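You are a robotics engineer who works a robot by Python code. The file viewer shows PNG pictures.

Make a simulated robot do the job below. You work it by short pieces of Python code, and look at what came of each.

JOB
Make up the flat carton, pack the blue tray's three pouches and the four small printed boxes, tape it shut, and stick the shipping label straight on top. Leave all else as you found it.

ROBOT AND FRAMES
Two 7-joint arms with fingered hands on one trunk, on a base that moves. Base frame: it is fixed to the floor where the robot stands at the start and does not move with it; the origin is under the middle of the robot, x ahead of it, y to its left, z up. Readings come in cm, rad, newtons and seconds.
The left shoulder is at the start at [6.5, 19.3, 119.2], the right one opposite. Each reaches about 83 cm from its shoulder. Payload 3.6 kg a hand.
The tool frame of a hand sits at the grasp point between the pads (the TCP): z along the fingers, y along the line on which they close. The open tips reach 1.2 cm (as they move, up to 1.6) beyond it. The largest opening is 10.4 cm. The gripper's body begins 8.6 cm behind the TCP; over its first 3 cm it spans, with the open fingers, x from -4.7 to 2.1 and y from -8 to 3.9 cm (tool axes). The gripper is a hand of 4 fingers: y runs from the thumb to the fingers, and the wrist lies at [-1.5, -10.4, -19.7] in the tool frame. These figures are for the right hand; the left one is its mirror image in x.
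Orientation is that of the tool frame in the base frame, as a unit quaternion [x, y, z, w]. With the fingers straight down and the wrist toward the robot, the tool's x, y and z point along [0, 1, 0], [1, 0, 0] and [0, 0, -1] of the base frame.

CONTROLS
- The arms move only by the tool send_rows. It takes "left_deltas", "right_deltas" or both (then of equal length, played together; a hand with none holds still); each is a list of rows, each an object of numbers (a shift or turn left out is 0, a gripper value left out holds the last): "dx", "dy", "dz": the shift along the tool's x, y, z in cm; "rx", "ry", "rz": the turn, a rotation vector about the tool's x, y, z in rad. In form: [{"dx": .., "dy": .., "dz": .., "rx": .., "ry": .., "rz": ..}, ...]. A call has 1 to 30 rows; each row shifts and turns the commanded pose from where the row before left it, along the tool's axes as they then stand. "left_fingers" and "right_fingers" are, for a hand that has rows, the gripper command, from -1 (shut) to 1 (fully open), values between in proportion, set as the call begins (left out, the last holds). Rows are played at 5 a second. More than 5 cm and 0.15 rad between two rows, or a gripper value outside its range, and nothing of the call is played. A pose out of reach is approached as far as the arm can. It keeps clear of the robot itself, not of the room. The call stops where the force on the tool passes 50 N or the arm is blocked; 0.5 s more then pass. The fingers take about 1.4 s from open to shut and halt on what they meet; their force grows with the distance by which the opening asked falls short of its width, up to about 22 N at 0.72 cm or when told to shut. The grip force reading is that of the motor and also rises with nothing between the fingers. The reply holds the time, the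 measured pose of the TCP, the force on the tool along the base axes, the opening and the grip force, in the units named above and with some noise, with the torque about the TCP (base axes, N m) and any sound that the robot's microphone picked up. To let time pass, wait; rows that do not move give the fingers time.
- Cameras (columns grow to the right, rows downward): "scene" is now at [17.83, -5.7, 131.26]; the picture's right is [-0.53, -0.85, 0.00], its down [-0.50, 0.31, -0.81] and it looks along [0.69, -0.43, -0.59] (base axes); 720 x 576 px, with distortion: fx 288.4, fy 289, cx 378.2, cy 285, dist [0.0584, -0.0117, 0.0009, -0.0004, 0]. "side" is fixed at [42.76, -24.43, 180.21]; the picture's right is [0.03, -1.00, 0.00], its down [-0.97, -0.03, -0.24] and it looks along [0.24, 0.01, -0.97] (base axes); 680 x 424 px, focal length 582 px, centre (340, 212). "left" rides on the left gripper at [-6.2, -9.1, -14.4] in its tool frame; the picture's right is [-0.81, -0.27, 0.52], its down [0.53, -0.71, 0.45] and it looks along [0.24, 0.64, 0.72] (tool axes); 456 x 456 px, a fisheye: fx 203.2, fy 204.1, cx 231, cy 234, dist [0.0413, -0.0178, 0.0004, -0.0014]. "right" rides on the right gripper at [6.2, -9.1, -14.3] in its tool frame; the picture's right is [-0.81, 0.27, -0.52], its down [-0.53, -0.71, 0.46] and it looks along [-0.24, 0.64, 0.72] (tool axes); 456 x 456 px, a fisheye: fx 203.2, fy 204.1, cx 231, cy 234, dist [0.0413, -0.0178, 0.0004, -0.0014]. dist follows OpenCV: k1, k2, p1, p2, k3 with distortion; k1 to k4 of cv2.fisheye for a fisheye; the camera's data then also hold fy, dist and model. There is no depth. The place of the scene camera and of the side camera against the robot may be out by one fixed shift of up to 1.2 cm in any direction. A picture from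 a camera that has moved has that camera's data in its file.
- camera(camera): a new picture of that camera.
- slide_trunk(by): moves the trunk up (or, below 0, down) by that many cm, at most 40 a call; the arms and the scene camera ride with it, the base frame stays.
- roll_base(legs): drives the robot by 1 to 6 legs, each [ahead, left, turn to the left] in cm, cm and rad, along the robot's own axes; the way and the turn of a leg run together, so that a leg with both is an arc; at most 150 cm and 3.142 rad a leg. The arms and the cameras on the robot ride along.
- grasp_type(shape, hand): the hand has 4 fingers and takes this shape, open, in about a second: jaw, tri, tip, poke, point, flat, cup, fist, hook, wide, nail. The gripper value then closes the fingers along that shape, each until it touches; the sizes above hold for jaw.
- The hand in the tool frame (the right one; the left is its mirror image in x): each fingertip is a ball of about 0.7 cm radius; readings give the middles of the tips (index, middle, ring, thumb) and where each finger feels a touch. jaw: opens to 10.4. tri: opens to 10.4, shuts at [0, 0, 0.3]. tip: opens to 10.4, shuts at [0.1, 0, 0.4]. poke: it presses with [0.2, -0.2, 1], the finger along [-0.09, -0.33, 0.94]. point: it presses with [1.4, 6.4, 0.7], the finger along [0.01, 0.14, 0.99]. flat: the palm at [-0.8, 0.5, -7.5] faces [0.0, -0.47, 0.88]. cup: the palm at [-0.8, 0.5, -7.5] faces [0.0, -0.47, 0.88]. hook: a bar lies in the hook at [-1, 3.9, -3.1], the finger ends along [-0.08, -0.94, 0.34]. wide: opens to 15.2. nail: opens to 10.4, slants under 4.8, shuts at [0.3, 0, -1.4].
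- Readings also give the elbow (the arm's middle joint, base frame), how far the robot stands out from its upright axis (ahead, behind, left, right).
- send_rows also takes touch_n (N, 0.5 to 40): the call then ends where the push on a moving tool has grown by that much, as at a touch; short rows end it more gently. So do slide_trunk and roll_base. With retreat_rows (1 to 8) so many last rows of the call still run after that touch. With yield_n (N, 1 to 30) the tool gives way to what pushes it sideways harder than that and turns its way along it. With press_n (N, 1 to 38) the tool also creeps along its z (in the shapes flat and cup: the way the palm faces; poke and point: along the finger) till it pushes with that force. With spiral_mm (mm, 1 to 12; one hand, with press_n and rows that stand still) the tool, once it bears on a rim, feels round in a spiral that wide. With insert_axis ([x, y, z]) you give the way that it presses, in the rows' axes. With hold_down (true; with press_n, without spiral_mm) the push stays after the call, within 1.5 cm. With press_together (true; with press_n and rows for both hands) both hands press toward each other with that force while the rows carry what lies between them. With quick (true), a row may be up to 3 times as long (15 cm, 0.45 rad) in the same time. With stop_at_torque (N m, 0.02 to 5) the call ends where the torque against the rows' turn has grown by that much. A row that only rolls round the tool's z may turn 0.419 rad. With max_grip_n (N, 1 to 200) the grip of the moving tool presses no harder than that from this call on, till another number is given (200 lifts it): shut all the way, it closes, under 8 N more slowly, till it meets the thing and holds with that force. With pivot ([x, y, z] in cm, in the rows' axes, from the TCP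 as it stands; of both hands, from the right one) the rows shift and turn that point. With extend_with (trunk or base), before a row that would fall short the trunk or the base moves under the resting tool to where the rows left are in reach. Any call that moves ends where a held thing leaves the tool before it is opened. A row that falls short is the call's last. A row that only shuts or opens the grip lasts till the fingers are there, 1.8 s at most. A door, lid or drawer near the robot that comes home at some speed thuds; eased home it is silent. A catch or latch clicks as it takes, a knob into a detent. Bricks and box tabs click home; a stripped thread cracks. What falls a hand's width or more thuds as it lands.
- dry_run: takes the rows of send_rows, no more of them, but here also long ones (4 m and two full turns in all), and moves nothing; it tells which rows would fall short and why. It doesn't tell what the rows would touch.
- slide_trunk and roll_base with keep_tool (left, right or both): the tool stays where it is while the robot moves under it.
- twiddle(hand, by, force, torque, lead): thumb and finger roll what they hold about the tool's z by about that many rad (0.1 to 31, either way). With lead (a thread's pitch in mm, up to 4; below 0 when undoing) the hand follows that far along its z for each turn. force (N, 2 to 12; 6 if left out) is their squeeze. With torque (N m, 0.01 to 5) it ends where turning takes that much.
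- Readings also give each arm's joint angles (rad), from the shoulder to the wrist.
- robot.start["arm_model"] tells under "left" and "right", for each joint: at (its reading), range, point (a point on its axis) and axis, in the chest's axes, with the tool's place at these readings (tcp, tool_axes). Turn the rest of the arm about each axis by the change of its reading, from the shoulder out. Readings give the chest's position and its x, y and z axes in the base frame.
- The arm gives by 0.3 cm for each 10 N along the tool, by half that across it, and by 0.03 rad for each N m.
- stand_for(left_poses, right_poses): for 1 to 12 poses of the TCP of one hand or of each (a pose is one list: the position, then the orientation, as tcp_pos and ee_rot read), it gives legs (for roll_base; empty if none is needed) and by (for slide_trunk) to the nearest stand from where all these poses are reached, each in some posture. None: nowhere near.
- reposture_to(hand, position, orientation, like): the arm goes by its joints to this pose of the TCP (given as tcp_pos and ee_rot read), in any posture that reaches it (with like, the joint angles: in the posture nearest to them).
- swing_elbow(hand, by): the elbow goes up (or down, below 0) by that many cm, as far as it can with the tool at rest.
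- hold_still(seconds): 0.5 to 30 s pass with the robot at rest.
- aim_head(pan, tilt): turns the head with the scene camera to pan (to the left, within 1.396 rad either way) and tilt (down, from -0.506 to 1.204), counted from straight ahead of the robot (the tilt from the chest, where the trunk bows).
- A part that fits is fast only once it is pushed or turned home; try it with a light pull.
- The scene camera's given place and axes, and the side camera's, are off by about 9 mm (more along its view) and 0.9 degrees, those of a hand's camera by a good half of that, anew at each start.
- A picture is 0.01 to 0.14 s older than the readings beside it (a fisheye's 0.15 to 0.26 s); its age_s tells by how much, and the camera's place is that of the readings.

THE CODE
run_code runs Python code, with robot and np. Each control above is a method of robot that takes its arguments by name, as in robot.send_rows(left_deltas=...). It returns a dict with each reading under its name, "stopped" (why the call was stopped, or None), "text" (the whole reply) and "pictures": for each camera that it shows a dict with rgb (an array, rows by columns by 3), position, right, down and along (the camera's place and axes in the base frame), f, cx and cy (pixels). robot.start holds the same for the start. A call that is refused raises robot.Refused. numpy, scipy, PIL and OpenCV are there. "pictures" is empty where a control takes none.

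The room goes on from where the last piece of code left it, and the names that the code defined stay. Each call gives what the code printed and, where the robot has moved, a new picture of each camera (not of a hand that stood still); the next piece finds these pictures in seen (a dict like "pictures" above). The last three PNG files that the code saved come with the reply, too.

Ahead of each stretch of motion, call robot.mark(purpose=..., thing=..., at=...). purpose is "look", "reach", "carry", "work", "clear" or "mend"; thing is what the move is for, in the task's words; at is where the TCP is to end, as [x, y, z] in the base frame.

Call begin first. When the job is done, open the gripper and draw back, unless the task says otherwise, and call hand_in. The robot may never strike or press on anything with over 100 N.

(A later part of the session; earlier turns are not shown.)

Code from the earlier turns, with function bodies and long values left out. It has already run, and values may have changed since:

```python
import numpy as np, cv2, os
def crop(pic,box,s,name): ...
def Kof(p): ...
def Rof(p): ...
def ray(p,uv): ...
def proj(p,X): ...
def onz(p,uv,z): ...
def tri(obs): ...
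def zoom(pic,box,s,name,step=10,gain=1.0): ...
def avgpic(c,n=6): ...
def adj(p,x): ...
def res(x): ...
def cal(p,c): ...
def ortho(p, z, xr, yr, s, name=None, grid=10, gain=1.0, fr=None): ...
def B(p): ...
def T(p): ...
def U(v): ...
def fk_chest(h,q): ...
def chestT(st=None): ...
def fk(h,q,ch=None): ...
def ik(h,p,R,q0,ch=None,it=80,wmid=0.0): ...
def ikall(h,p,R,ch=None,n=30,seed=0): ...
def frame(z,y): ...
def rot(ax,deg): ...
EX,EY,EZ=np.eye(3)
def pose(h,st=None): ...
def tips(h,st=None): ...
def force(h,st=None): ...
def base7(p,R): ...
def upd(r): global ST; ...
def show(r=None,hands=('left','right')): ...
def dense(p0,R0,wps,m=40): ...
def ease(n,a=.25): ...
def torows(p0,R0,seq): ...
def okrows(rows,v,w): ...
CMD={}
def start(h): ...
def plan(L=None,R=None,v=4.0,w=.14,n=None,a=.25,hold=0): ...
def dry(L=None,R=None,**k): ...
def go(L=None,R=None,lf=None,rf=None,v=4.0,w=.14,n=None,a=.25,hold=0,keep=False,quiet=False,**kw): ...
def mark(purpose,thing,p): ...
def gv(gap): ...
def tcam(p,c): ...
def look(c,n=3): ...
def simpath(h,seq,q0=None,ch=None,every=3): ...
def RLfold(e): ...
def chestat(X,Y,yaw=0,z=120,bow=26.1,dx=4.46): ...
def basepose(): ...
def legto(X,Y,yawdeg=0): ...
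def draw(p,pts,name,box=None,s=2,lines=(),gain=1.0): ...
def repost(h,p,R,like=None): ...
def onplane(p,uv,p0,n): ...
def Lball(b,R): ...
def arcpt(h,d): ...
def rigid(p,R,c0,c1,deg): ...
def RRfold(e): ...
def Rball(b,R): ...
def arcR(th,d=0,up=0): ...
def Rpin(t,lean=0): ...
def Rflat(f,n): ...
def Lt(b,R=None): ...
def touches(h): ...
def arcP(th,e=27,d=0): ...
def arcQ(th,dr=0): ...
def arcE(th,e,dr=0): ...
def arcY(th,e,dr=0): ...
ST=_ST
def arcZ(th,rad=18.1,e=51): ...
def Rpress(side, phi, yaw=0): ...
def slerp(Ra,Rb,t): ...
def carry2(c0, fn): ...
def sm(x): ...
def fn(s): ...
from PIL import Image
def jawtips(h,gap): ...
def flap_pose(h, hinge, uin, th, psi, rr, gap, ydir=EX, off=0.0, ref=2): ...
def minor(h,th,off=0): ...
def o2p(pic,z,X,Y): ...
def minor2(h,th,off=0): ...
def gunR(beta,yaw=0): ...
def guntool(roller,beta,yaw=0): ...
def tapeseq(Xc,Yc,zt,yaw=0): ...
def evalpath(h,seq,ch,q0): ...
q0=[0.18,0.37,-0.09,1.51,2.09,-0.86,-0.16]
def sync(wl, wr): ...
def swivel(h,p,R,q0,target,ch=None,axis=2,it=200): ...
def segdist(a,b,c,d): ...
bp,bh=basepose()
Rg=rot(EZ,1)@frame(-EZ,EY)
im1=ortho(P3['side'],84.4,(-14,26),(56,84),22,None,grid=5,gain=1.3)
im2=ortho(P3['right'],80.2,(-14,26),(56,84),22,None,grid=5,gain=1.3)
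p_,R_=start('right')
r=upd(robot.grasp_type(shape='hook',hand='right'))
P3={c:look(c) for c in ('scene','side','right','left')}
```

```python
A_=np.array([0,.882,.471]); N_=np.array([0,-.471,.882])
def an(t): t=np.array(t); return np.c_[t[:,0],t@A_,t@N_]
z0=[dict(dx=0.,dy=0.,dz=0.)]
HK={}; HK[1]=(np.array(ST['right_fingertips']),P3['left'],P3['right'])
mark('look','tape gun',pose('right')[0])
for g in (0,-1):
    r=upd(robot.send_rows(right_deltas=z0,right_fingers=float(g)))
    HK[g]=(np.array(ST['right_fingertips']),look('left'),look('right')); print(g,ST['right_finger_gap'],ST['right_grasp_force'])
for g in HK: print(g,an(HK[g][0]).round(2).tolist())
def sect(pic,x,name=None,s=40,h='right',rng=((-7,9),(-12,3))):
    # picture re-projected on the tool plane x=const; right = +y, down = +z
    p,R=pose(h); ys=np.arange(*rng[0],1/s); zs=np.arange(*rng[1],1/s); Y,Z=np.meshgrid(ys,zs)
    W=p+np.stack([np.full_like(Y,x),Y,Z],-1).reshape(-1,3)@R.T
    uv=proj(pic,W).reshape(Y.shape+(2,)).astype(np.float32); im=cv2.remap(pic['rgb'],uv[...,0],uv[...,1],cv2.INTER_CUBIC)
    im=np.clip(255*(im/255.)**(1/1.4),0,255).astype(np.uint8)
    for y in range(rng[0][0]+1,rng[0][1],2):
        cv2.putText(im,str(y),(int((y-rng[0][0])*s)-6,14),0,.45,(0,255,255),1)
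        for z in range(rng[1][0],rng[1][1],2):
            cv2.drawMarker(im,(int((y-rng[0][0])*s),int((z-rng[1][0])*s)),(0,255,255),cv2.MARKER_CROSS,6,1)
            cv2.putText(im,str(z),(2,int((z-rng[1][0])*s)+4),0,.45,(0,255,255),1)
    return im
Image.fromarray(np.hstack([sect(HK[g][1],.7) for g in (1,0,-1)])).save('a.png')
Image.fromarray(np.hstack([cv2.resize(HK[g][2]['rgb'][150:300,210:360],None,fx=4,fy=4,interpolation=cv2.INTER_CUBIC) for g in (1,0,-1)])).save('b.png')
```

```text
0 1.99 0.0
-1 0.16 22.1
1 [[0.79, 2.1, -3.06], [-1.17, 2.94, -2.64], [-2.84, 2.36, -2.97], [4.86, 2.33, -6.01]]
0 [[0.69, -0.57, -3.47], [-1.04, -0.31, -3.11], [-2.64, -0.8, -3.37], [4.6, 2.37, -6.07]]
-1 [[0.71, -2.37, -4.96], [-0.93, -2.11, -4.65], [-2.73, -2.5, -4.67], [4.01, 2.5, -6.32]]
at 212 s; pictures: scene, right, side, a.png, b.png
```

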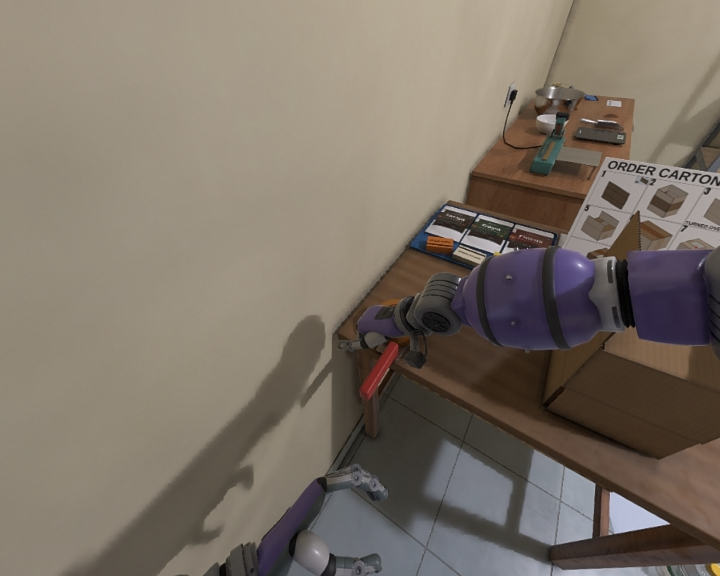

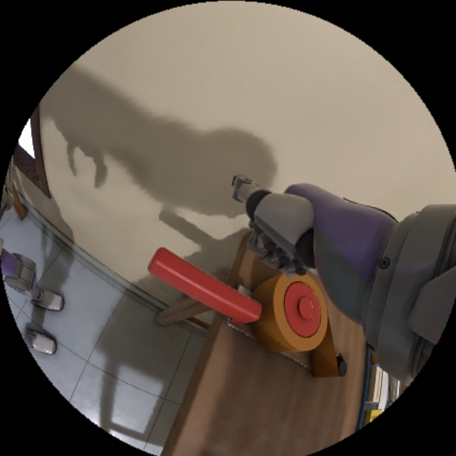

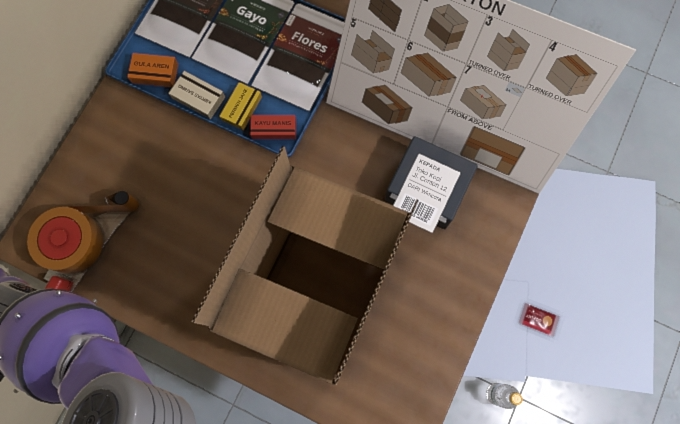

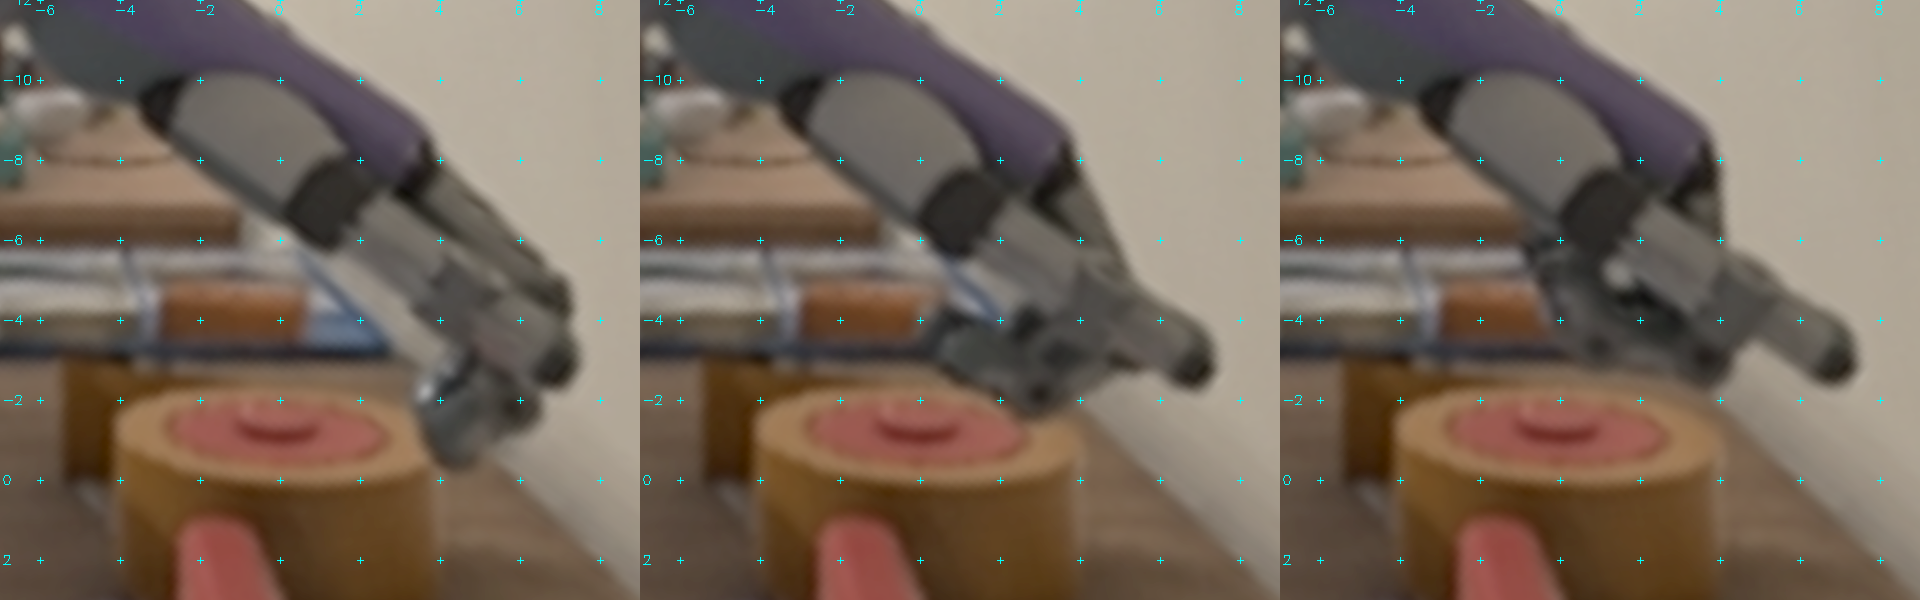

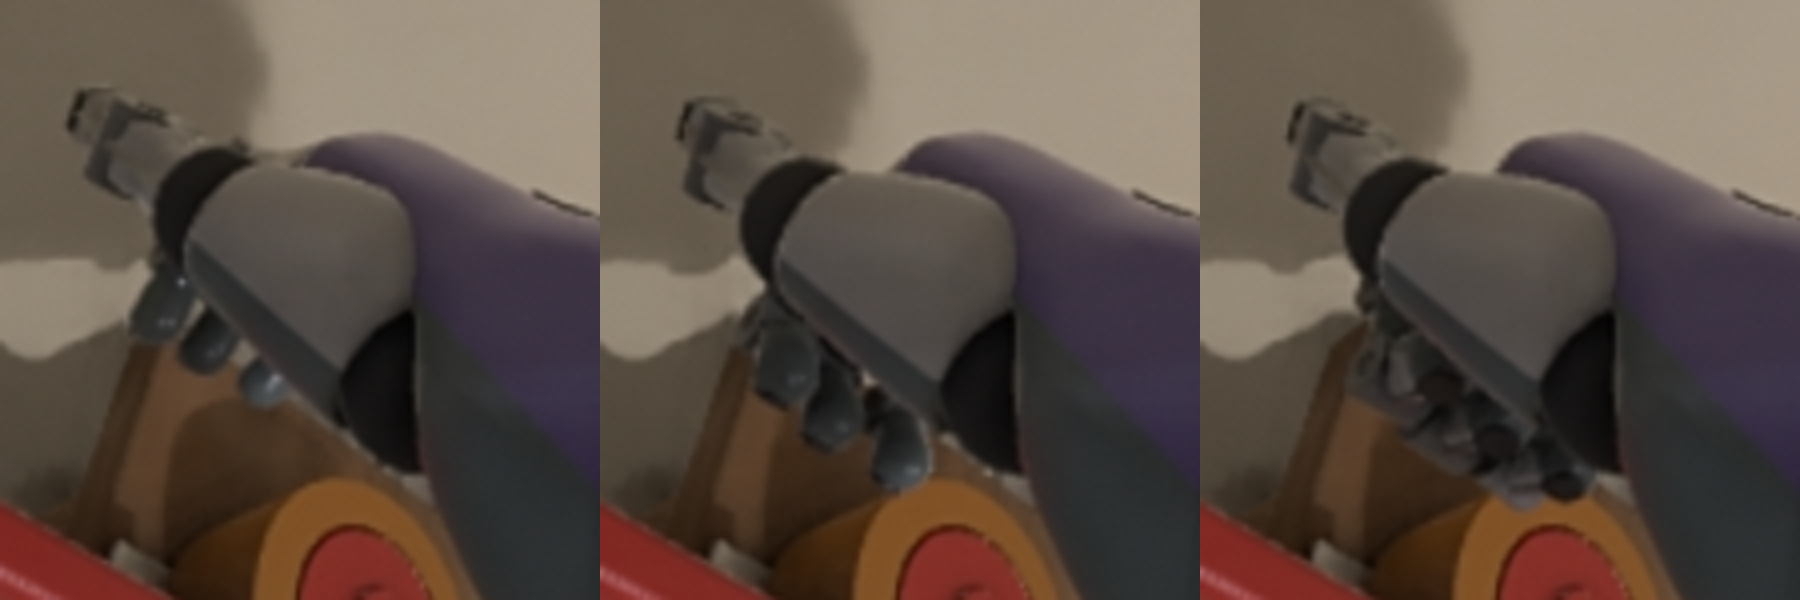

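```python
mark('reach','tape gun',[7.8,69.5,83.4])
r=upd(robot.grasp_type(shape='wide',hand='right')); show(r,['right']); print(np.array(ST['right_fingertips']))
P3={c:look(c) for c in ('side','right','left')}
im1=ortho(P3['side'],85.65,(-4,22),(56,80),30,None,grid=2,gain=1.3)
im2=ortho(HK[1][2],85.65,(-4,22),(56,80),30,None,grid=2,gain=1.3)
Image.fromarray(np.hstack([im1,im2])).save('a.png')
Image.fromarray(sect(P3['left'],.3,rng=((-11,11),(-13,4)))).save('b.png')
```

```text
t 213.0 stopped: None
right p [-4.32 68.32 87.77] z [-0.  0. -1.] y [-0.02  1.    0.  ] F [-0.15 -0.4  -1.2 ] M [-0.   -0.01  0.03] gap 12.67 grip 0.1
    q [ 1.63  0.26 -2.09  1.47  1.38 -0.36  0.11] elbow [ -3.98  33.89 123.14]
[[ 0.63  7.63 -1.21]
 [-1.06  7.6  -0.98]
 [-2.69  7.39 -1.13]
 [ 0.6  -7.68 -0.88]]
at 213 s; pictures: scene, right, side, a.png, b.png
```

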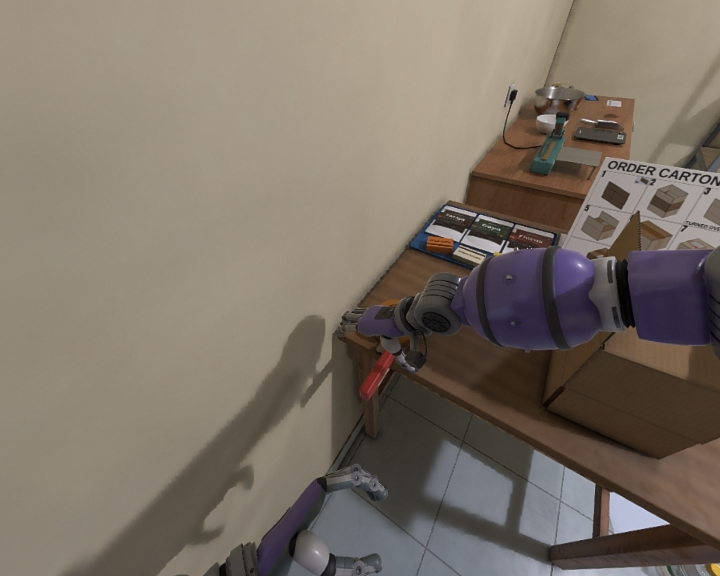

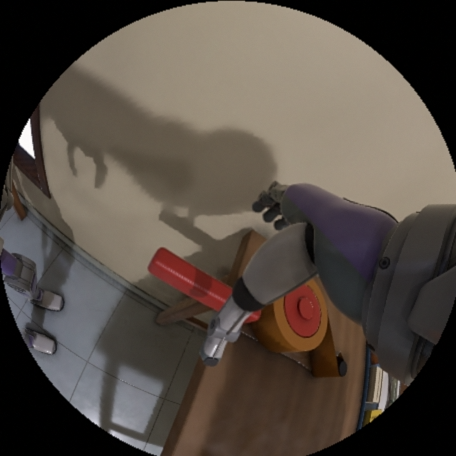

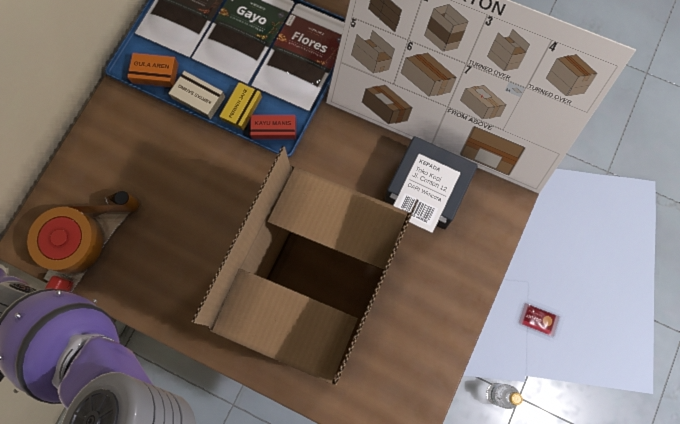

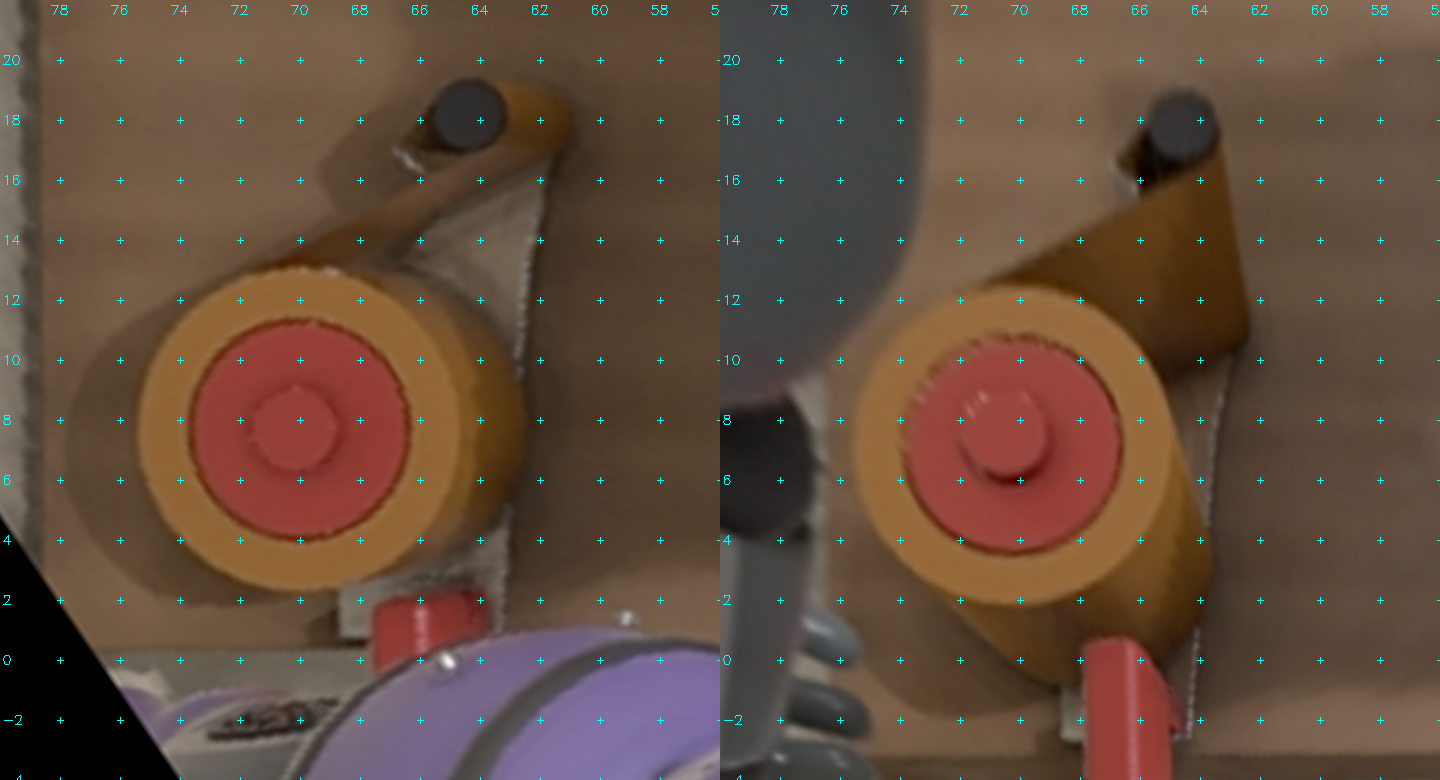

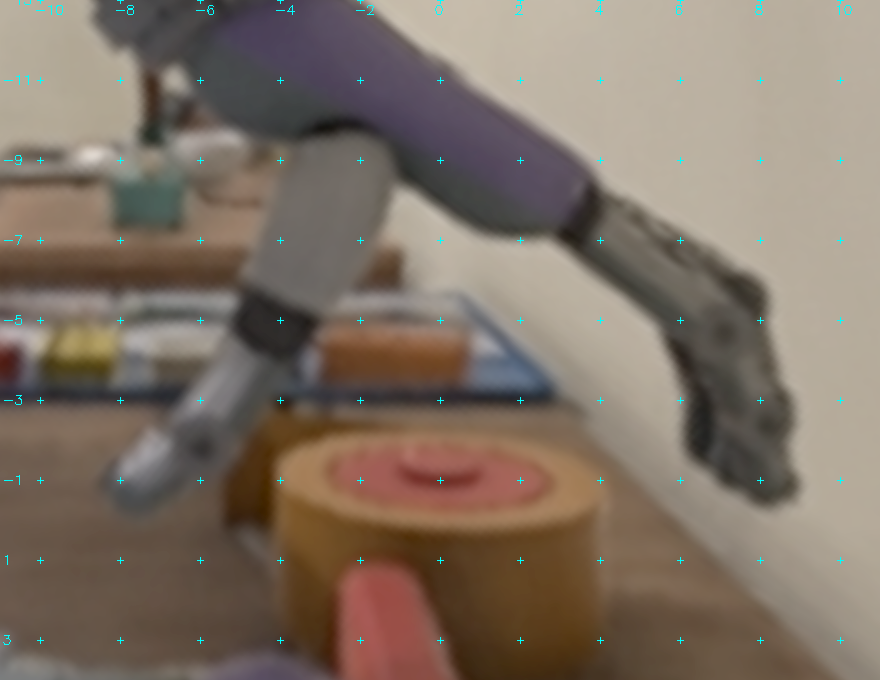

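```python
def Rw(w): return frame(-EZ,[np.cos(np.radians(w)),np.sin(np.radians(w)),0])
R70=Rw(70); pc=np.array([7.25,70.1,83.9])+0.3*R70[:,0]
w=[(pc+[-3,-.4,4.2],Rw(76)),(pc+[0,0,2.6],R70),(pc,R70)]
simpath('right',w,every=1)
if dry(R=w,v=2.5):
    r=go(R=w,rf=1,v=2.5,keep=True)
    print(np.array(ST['right_fingertips']))
    if not r['stopped'] and abs(force('right')[2])<2:
        r=go(R=[(pc,R70)],rf=-1,n=1,hold=3,keep=True)
        print(np.array(ST['right_fingertips']))
P3={c:look(c) for c in ('side','right','left')}
Image.fromarray(sect(P3['left'],.3,rng=((-11,11),(-13,6)))).save('b.png')
zoom(P3['right'],(100,130,400,410),4,'a.png',gain=1.3)
```

```text
0 err 0.0 0.00 q [ 1.5   0.24 -1.84  1.2   1.35 -0.52  0.1 ] elb [ -5.  34. 120.] wr [  3.  59. 108.]
1 err 0.0 0.00 q [ 1.38  0.19 -1.67  1.02  1.28 -0.58  0.05] elb [ -6.  35. 117.] wr [  5.  60. 106.]
2 err 0.0 0.00 q [ 1.28  0.15 -1.55  0.92  1.23 -0.59 -0.07] elb [ -8.  36. 114.] wr [  5.  60. 104.]
8 rows: every row is in reach
t 215.3 stopped: None
  > right joints allow a turn about the tool's z of: [0.0, 0.0]
right p [ 6.85 70.21 83.97] z [ 0.01 -0.   -1.  ] y [ 0.35  0.94 -0.  ] F [1.4  0.54 0.8 ] M [ 0.01  0.   -0.01] gap 15.22 grip 0.1
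    q [ 1.48  0.12 -2.02  0.94  1.54 -0.37  0.07] elbow [ -5.91  37.84 118.78]
    err right [-0.12  0.01  0.07] 0.6 rows 8
[[ 0.65  8.21 -1.53]
 [-1.11  8.28 -1.29]
 [-2.73  8.38 -1.7 ]
 [ 0.07 -8.36 -1.47]]
t 218.4 stopped: None
  > left_mean force: [0.11, 0.09, 0.04]
  > right_mean force: [-0.12, 0.06, 1.21]
  > right_touch: [[0.68, 5.18, -1.09], [-1.12, 5.05, 0.44], [-2.51, 4.8, 0.08], [0.12, -5.25, -1.33]]
  > right joints allow a turn about the tool's z of: [0.0, 0.0]
right p [ 6.93 70.29 84.22] z [ 0.01  0.   -1.  ] y [0.35 0.94 0.01] F [-0.34  0.73  5.5 ] M [ 0.2   0.03 -0.06] gap 10.35 grip 21.3
    q [ 1.49  0.12 -2.01  0.94  1.54 -0.37  0.07] elbow [ -6.13  37.95 119.33]
    err right [-0.04  0.08  0.32] 0.6 rows 4
[[ 0.63  6.43  0.07]
 [-1.09  5.56  0.39]
 [-2.85  5.26  0.11]
 [ 0.02 -6.14  0.05]]
at 218 s; pictures: scene, right, side, b.png, a.png
```

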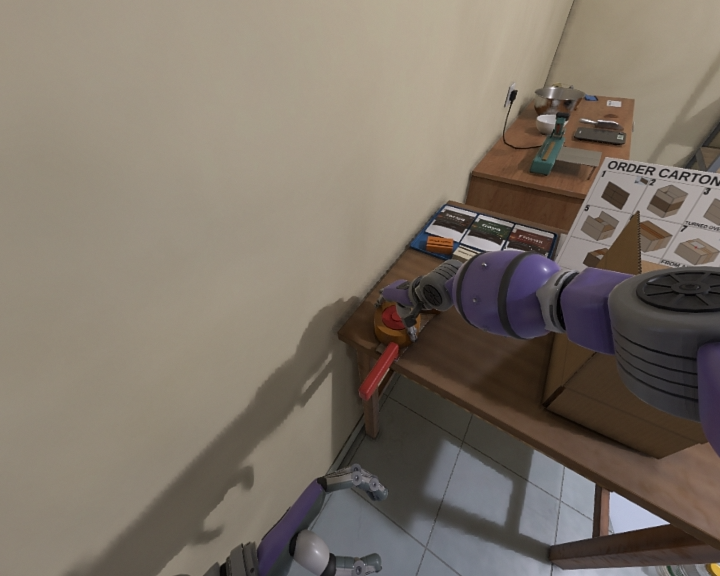

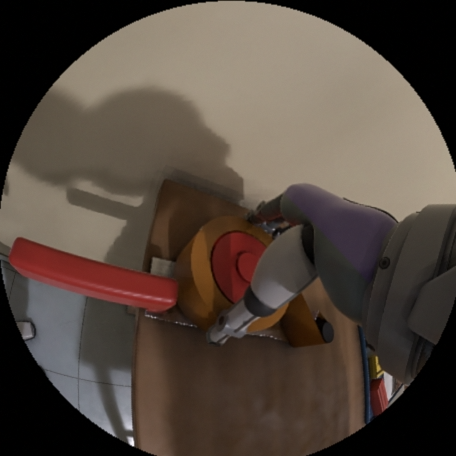

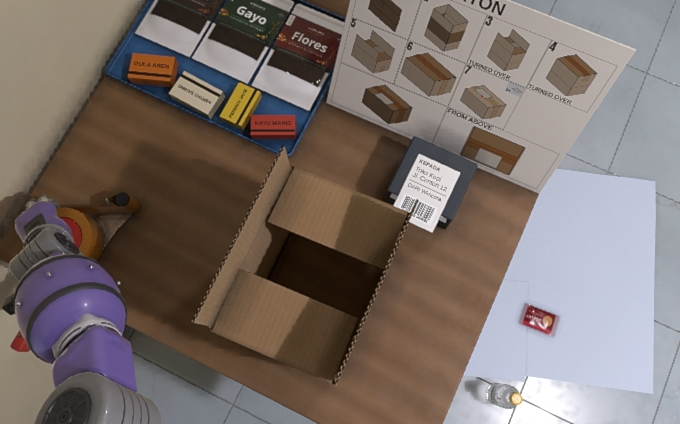

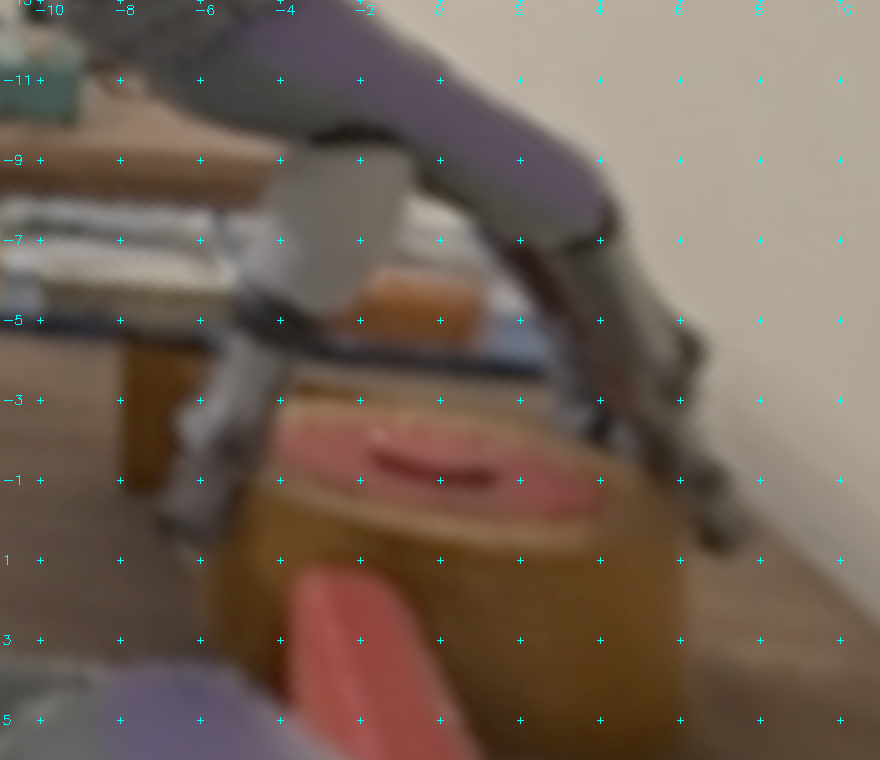

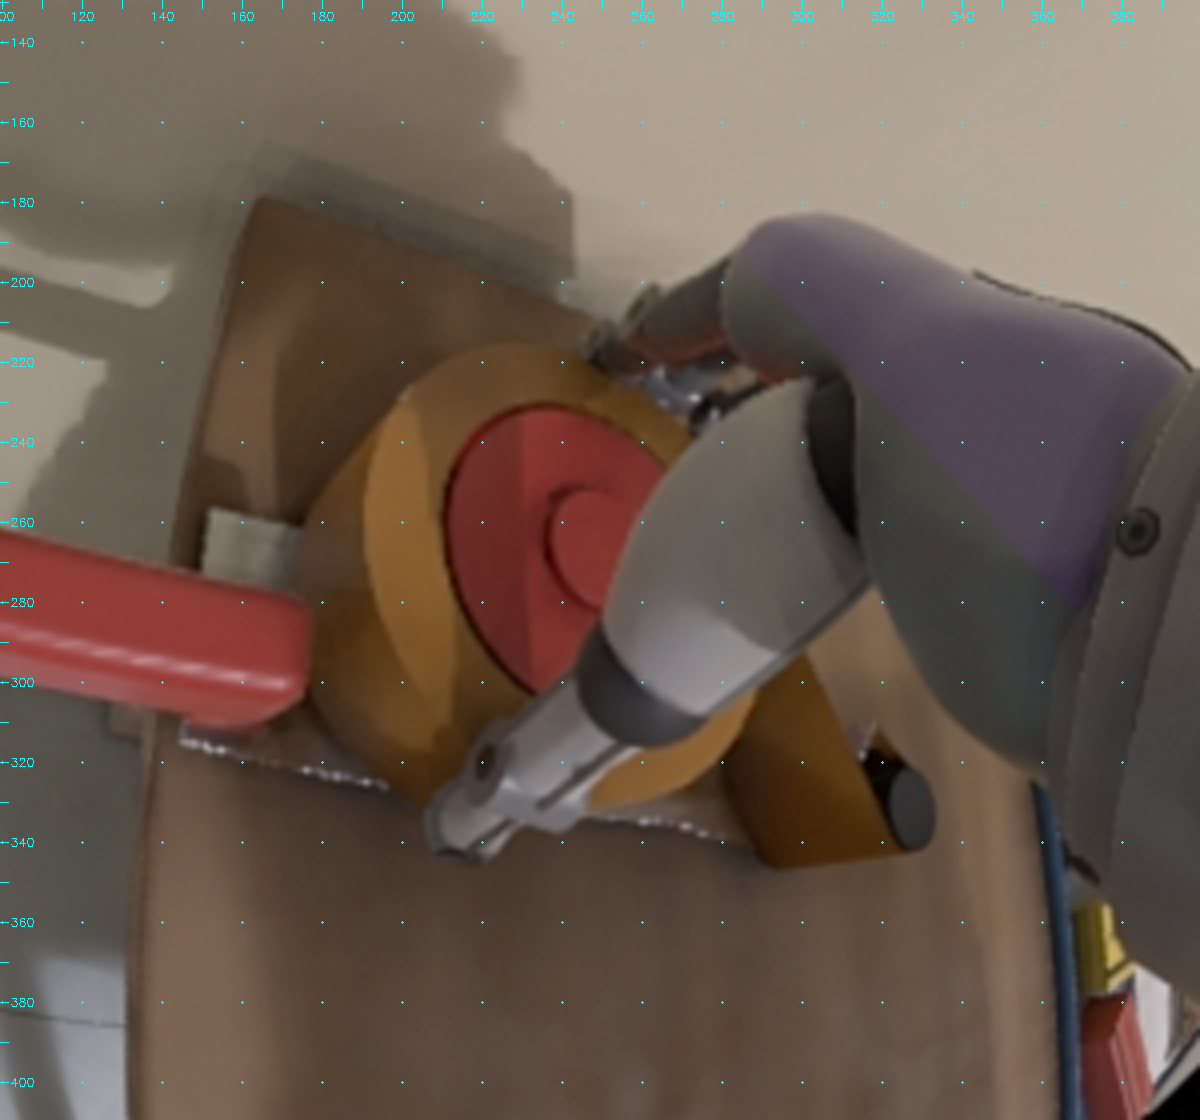

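```python
G5=P3['right']; PG5=pose('right')
mark('carry','tape gun',[17,9.5,84])
r=go(R=[(pc+[1.5,-1,4.5],R70)],v=1.2,hold=4,keep=True)
print(np.array(ST['right_fingertips']))
P3={c:look(c) for c in ('side','right','left')}
Image.fromarray(np.hstack([G5['rgb'][130:410,0:400],P3['right']['rgb'][130:410,0:400]])).resize((1920,672),Image.LANCZOS).save('a.png')
zoom(P3['left'],(110,70,290,210),6,'b.png',gain=1.3)
```

```text
t 220.3 stopped: None
  > left_mean force: [0.13, -0.3, -0.17]
  > right_mean force: [-0.04, -0.28, -3.78]
  > right_touch: [[0.6, 5.28, -0.7], [-1.12, 5.12, 0.43], [-2.45, 4.78, 0.08], [0.0, -5.3, -1.17]]
  > right joints allow a turn about the tool's z of: [0.0, 0.0]
right p [ 8.29 69.31 88.57] z [ 0.01 -0.   -1.  ] y [0.35 0.94 0.  ] F [-0.15  1.03 -4.4 ] M [ 0.06 -0.04  0.03] gap 10.34 grip 22.1
    q [ 1.58  0.19 -2.    1.06  1.55 -0.42  0.09] elbow [ -4.85  35.95 121.81]
    err right [-0.18  0.11  0.17] 0.7 rows 9
[[ 0.64  6.13  0.21]
 [-1.23  5.61  0.41]
 [-2.85  5.26  0.11]
 [ 0.02 -6.14  0.05]]
at 220 s; pictures: scene, right, side, a.png, b.png
```

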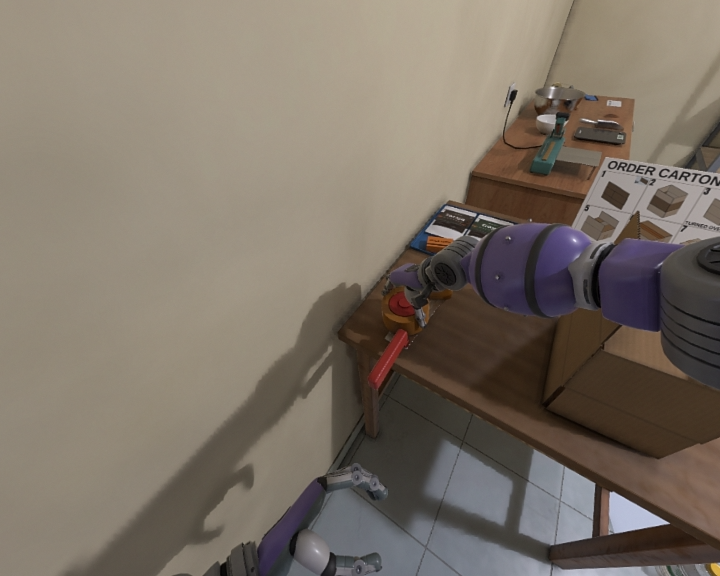

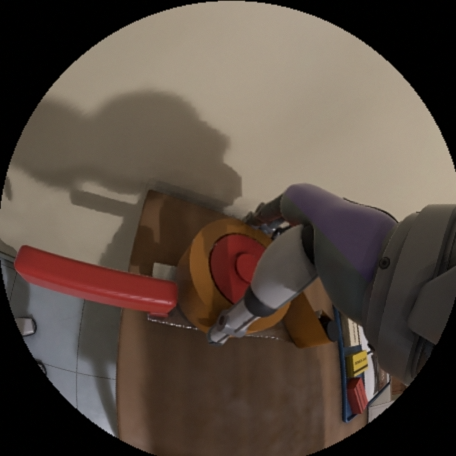

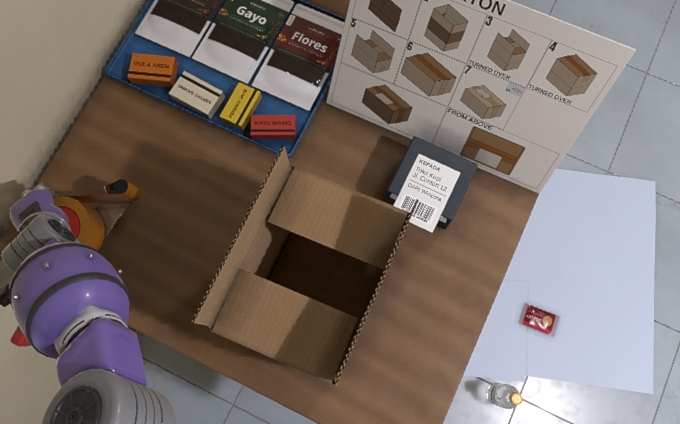

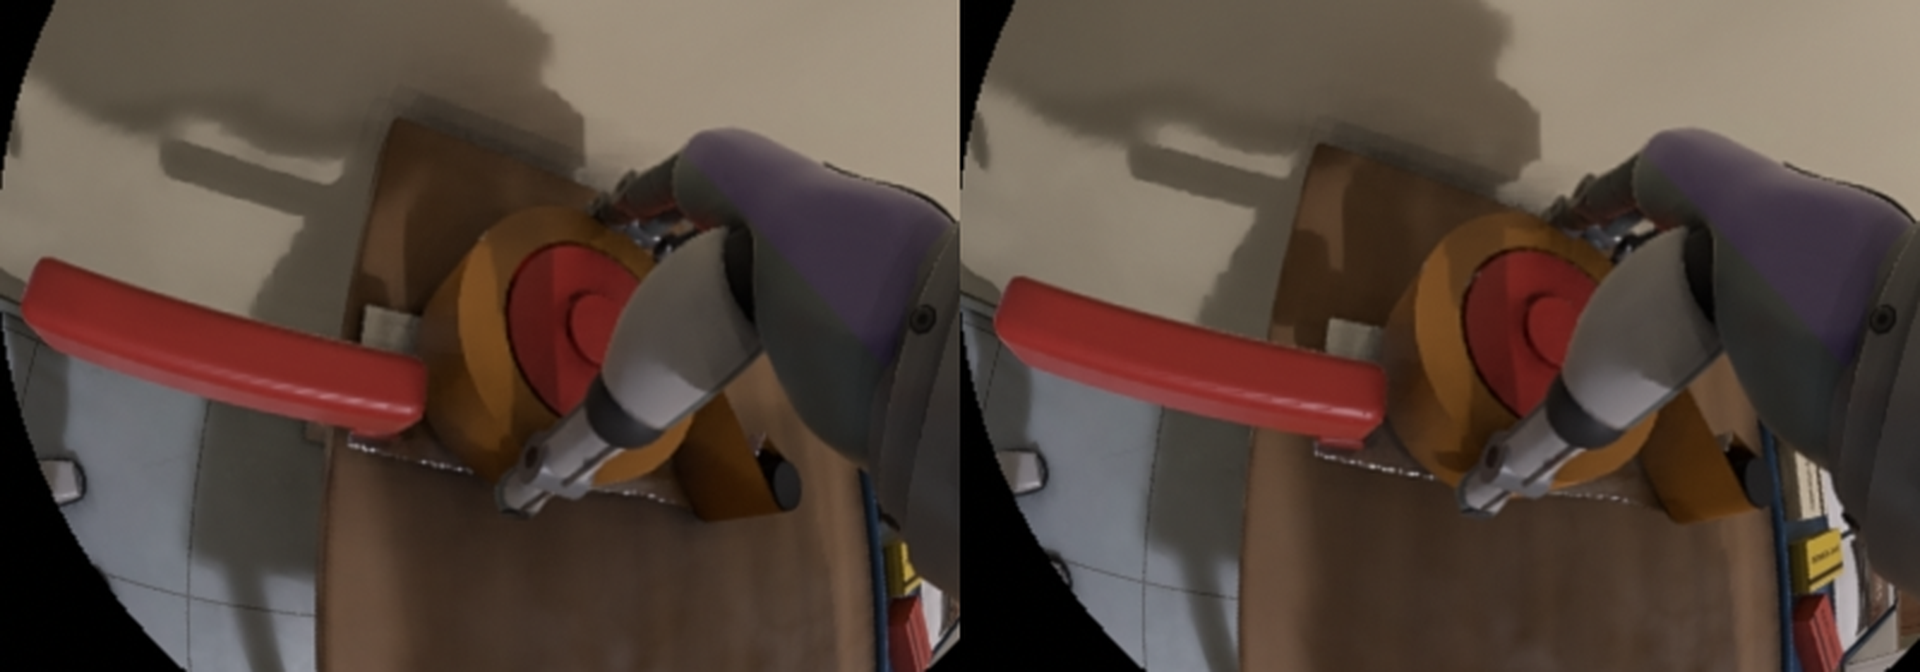

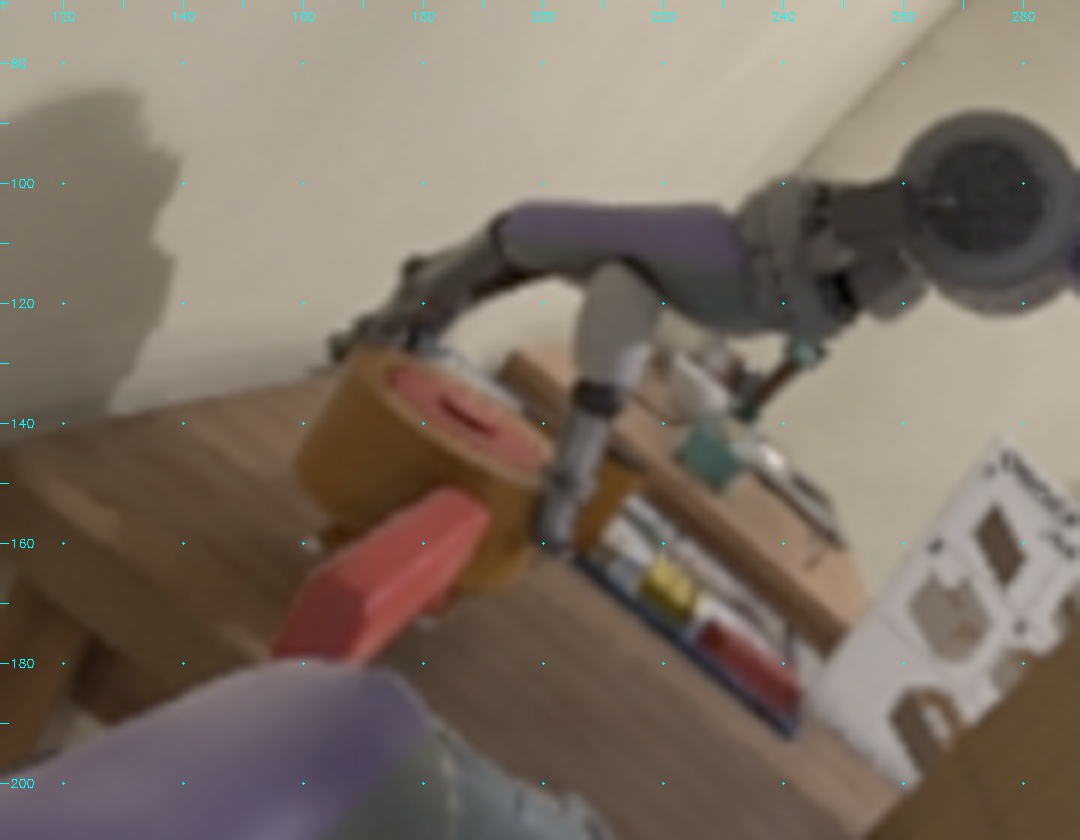

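```python
G6=P3['right']
r=upd(robot.hold_still(seconds=2)); show(r,['right']); print(np.array(ST['right_fingertips']))
G7=look('right')
d=np.abs(G7['rgb'].astype(int)-G6['rgb'].astype(int)).sum(2)
Image.fromarray(np.hstack([G7['rgb'][130:410,0:400],np.repeat(np.clip(d*3,0,255).astype(np.uint8)[130:410,0:400,None],3,2)])).resize((1600,560),Image.LANCZOS).save('a.png')
```

```text
t 222.3 stopped: None
  > left_mean force: [0.18, 0.07, 0.16]
  > right_mean force: [-0.28, -0.16, -4.15]
  > right_touch: [[0.59, 5.26, -0.83], [-1.06, 5.22, 0.42], [-2.48, 4.79, 0.04], [0.02, -5.18, -1.18]]
right p [ 8.27 69.32 88.54] z [ 0.01 -0.   -1.  ] y [0.35 0.94 0.  ] F [-0.82 -0.38 -3.8 ] M [ 0.07 -0.03 -0.03] gap 10.34 grip 22.0
    q [ 1.58  0.19 -2.    1.06  1.55 -0.42  0.09] elbow [ -4.85  35.95 121.81]
[[ 0.64  6.13  0.21]
 [-1.1   5.6   0.39]
 [-2.85  5.26  0.11]
 [ 0.02 -6.14  0.05]]
at 222 s; pictures: scene, side, a.png
```

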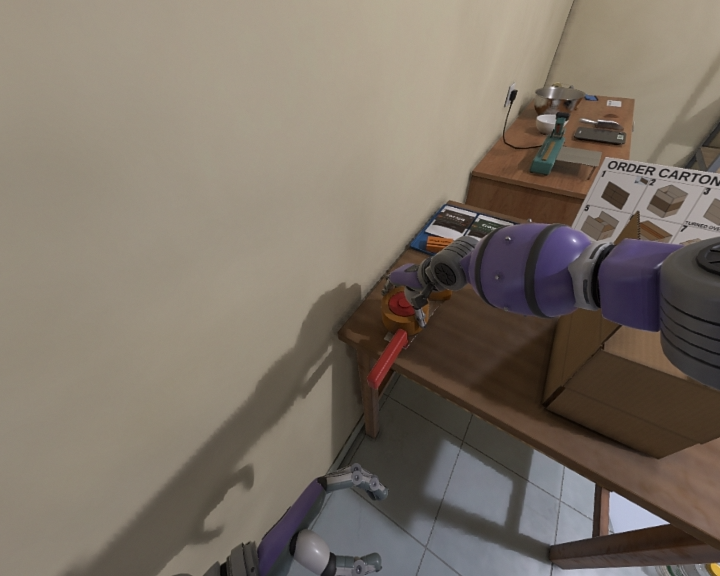

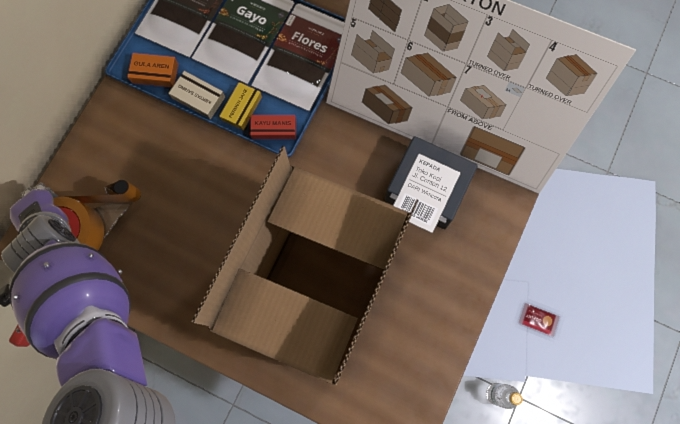

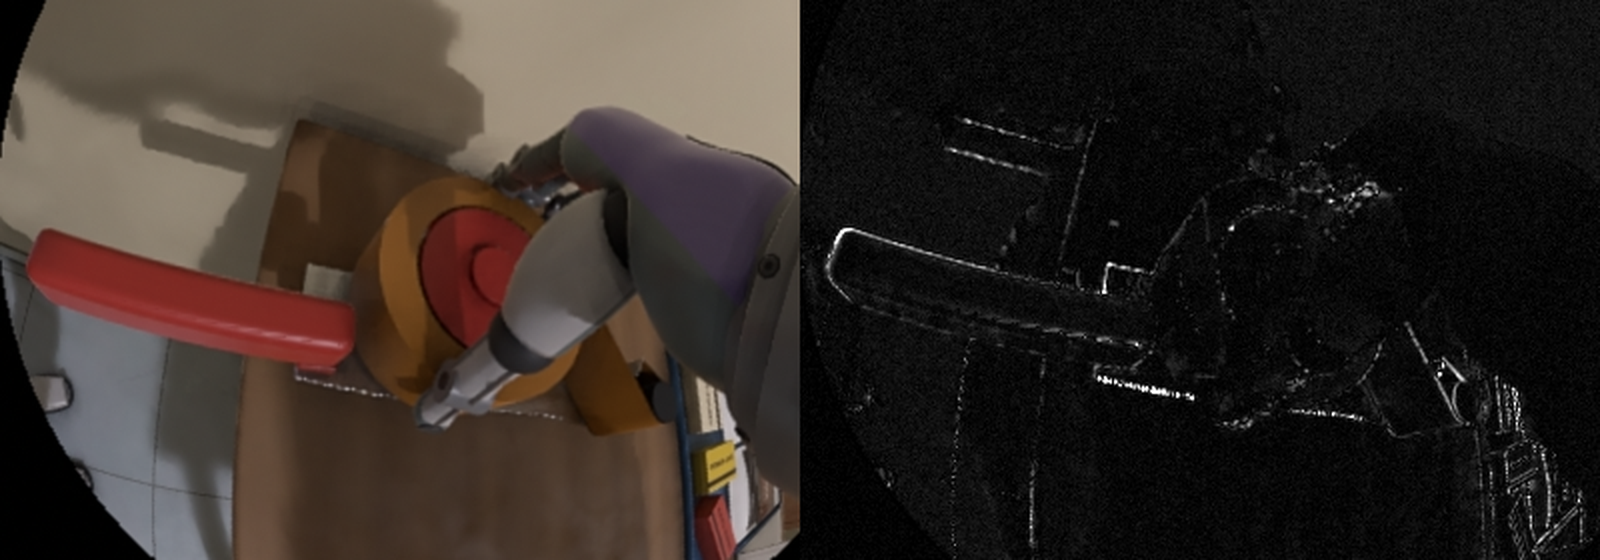

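```python
def Wgrip(w=70,s=1.3):
    y=np.array([np.cos(np.radians(w)),np.sin(np.radians(w)),0]); R=frame([0,0,-1],y)
    return np.array([-10.45,5.6,s])+0.3*R[:,0],R
GT,GR=Wgrip()
for zt in (102,93):
  for Xb,Yb in ((-24,41),(-26,41),(-26,37),(-28,38)):
        ch=chestat(Xb,Yb,0,129.7,12.2,.24)
        e,w,el,qs=evalpath('right',tapeseq(19.5,28,zt),ch,q0)
        print(zt,Xb,Yb,'err %.1f margin %.2f'%(e,w),'qmin',qs.min(0),'qmax',qs.max(0))
bp,bh=basepose(); hd=np.degrees(bh)
PARK=np.array([16,8.6,84.2]); tgt=np.array([-26,40.])
rel=PARK[:2]-tgt; pa=np.r_[bp+rot(EZ,hd)[:2,:2]@rel,117.6]; Ra=Rw(70+hd)
w=[(np.array([9,66,100]),R70),(np.array([9,61,113]),Rw(73)),(np.array([8.5,52,117.6]),Rw(78)),(pa,Ra)]
print(pa); simpath('right',w,every=1); print(dry(R=w,v=3))
```

```text
102 -24 41 err 0.0 margin 0.25 qmin [-0.32  0.14 -0.36  0.83  1.57 -1.31 -0.56] qmax [ 1.12  0.51  0.48  2.26  2.25 -0.97  0.79]
102 -26 41 err 0.0 margin 0.29 qmin [-0.26  0.16 -0.35  0.59  1.51 -1.29 -0.53] qmax [ 1.2   0.46  0.46  2.22  2.23 -0.99  0.71]
102 -26 37 err 0.0 margin 0.23 qmin [-0.29  0.15 -0.41  0.72  1.54 -1.18 -0.58] qmax [ 1.18  0.45  0.32  2.28  2.18 -0.86  0.79]
102 -28 38 err 0.0 margin 0.18 qmin [-0.22  0.16 -0.37  0.22  1.41 -1.19 -0.55] qmax [ 1.34  0.39  0.33  2.22  2.17 -0.9   0.72]
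93 -24 41 err 91.2 margin 0.03 qmin [-0.04 -0.37 -1.08  0.06 -1.52 -1.98 -2.97] qmax [2.94 1.33 1.06 1.96 1.75 1.98 0.53]
93 -26 41 err 2.5 margin 0.03 qmin [-0.25  0.15 -0.25  0.06  1.33 -1.42 -0.8 ] qmax [ 1.29  0.36  0.37  1.94  2.24 -1.09  0.43]
93 -26 37 err 102.0 margin 0.03 qmin [ 1.09 -0.37 -0.43  0.06  1.15 -1.98 -2.97] qmax [ 2.94  0.79  0.28  0.81  1.74 -0.78  0.51]
93 -28 38 err 98.8 margin 0.03 qmin [ 1.23 -0.37 -0.34  0.06  1.4  -1.98 -2.97] qmax [ 2.94  1.49  0.23  0.52  1.69 -1.09  0.35]
[  7.26  30.7  117.6 ]
0 err 0.0 0.00 q [ 1.72  0.41 -1.79  1.36  1.48 -0.68  0.15] elb [ -3.  29. 127.] wr [  7.  56. 120.]
1 err 0.0 0.00 q [ 1.84  0.59 -1.56  1.53  1.61 -0.98  0.02] elb [ -3.  24. 131.] wr [  7.  51. 133.]
2 err 0.0 0.00 q [ 1.83  0.83 -1.38  1.66  1.73 -1.15 -0.18] elb [ -5.  16. 131.] wr [  8.  41. 137.]
3 err 0.0 0.00 q [ 1.69  1.31 -1.2   1.68  2.06 -1.41 -0.83] elb [-14.   4. 129.] wr [  9.  20. 137.]
26 rows: every row is in reach
True
at 222 s; pictures: scene, side
```

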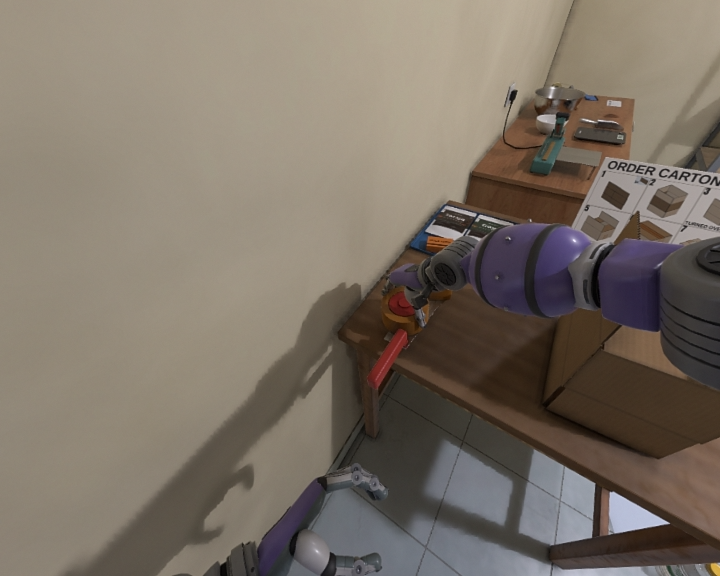

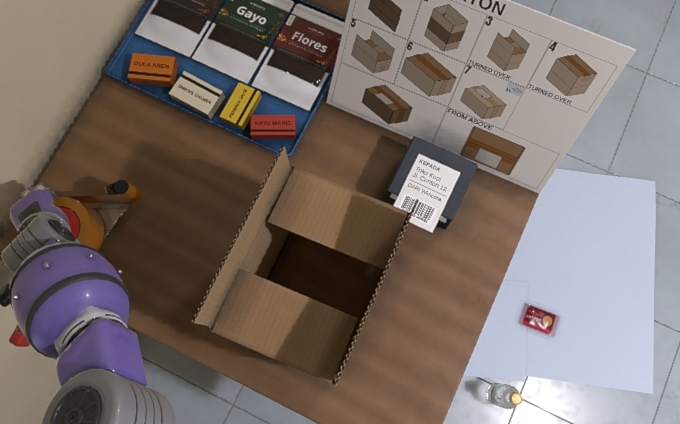

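```python
mark('carry','tape gun',PARK)
r=go(R=w,v=3.2,a=.3)
print(np.array(ST['right_fingertips']))
tch=r.get('right_touch')
if not r['stopped'] and force('right')[2]<-2.5:
    r=upd(robot.roll_base(legs=[legto(-26,40,0)])); show(r,['right']); print(basepose()[0],np.degrees(basepose()[1]))
print(np.array(ST['right_fingertips']))
```

```text
t 227.9 stopped: None
  > right_touch: [[0.48, 5.3, -0.71], [-0.96, 5.2, 0.32], [-2.52, 4.91, 0.14], [0.03, -5.16, -0.97]]
  > right joints allow a turn about the tool's z of: [3.665, -2.269]
right p [  6.75  30.71 117.72] z [ 0. -0. -1.] y [ 0.  1. -0.] F [ 1.05 -0.84 -4.7 ] M [ 0.06 -0.03  0.01] gap 10.35 grip 22.0
    q [ 2.08  1.33 -1.69  1.7   2.15 -1.31 -0.87] elbow [-15.21   3.95 132.53]
    err right [-0.51  0.02  0.12] 0.6 rows 26
[[ 0.54  6.11  0.2 ]
 [-1.07  5.75  0.36]
 [-2.85  5.26  0.11]
 [ 0.01 -5.98  0.1 ]]
t 229.8 stopped: None
  > right_touch: [[0.52, 5.27, -0.71], [-0.96, 5.19, 0.4], [-2.59, 4.88, 0.09], [0.01, -5.23, -0.88]]
right p [ 15.5    8.96 117.74] z [ 0. -0. -1.] y [ 0.35  0.94 -0.  ] F [ 0.78  0.69 -4.6 ] M [ 0.01 -0.02  0.  ] gap 10.26 grip 22.2
    q [ 2.08  1.33 -1.69  1.7   2.15 -1.31 -0.87] elbow [-14.51  -8.56 132.11]
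[-25.97  40.15] -0.009072529164645607
[[ 0.54  6.11  0.2 ]
 [-1.07  5.75  0.36]
 [-2.85  5.26  0.11]
 [-0.11 -6.12  0.13]]
at 230 s; pictures: scene, right, left, side
```

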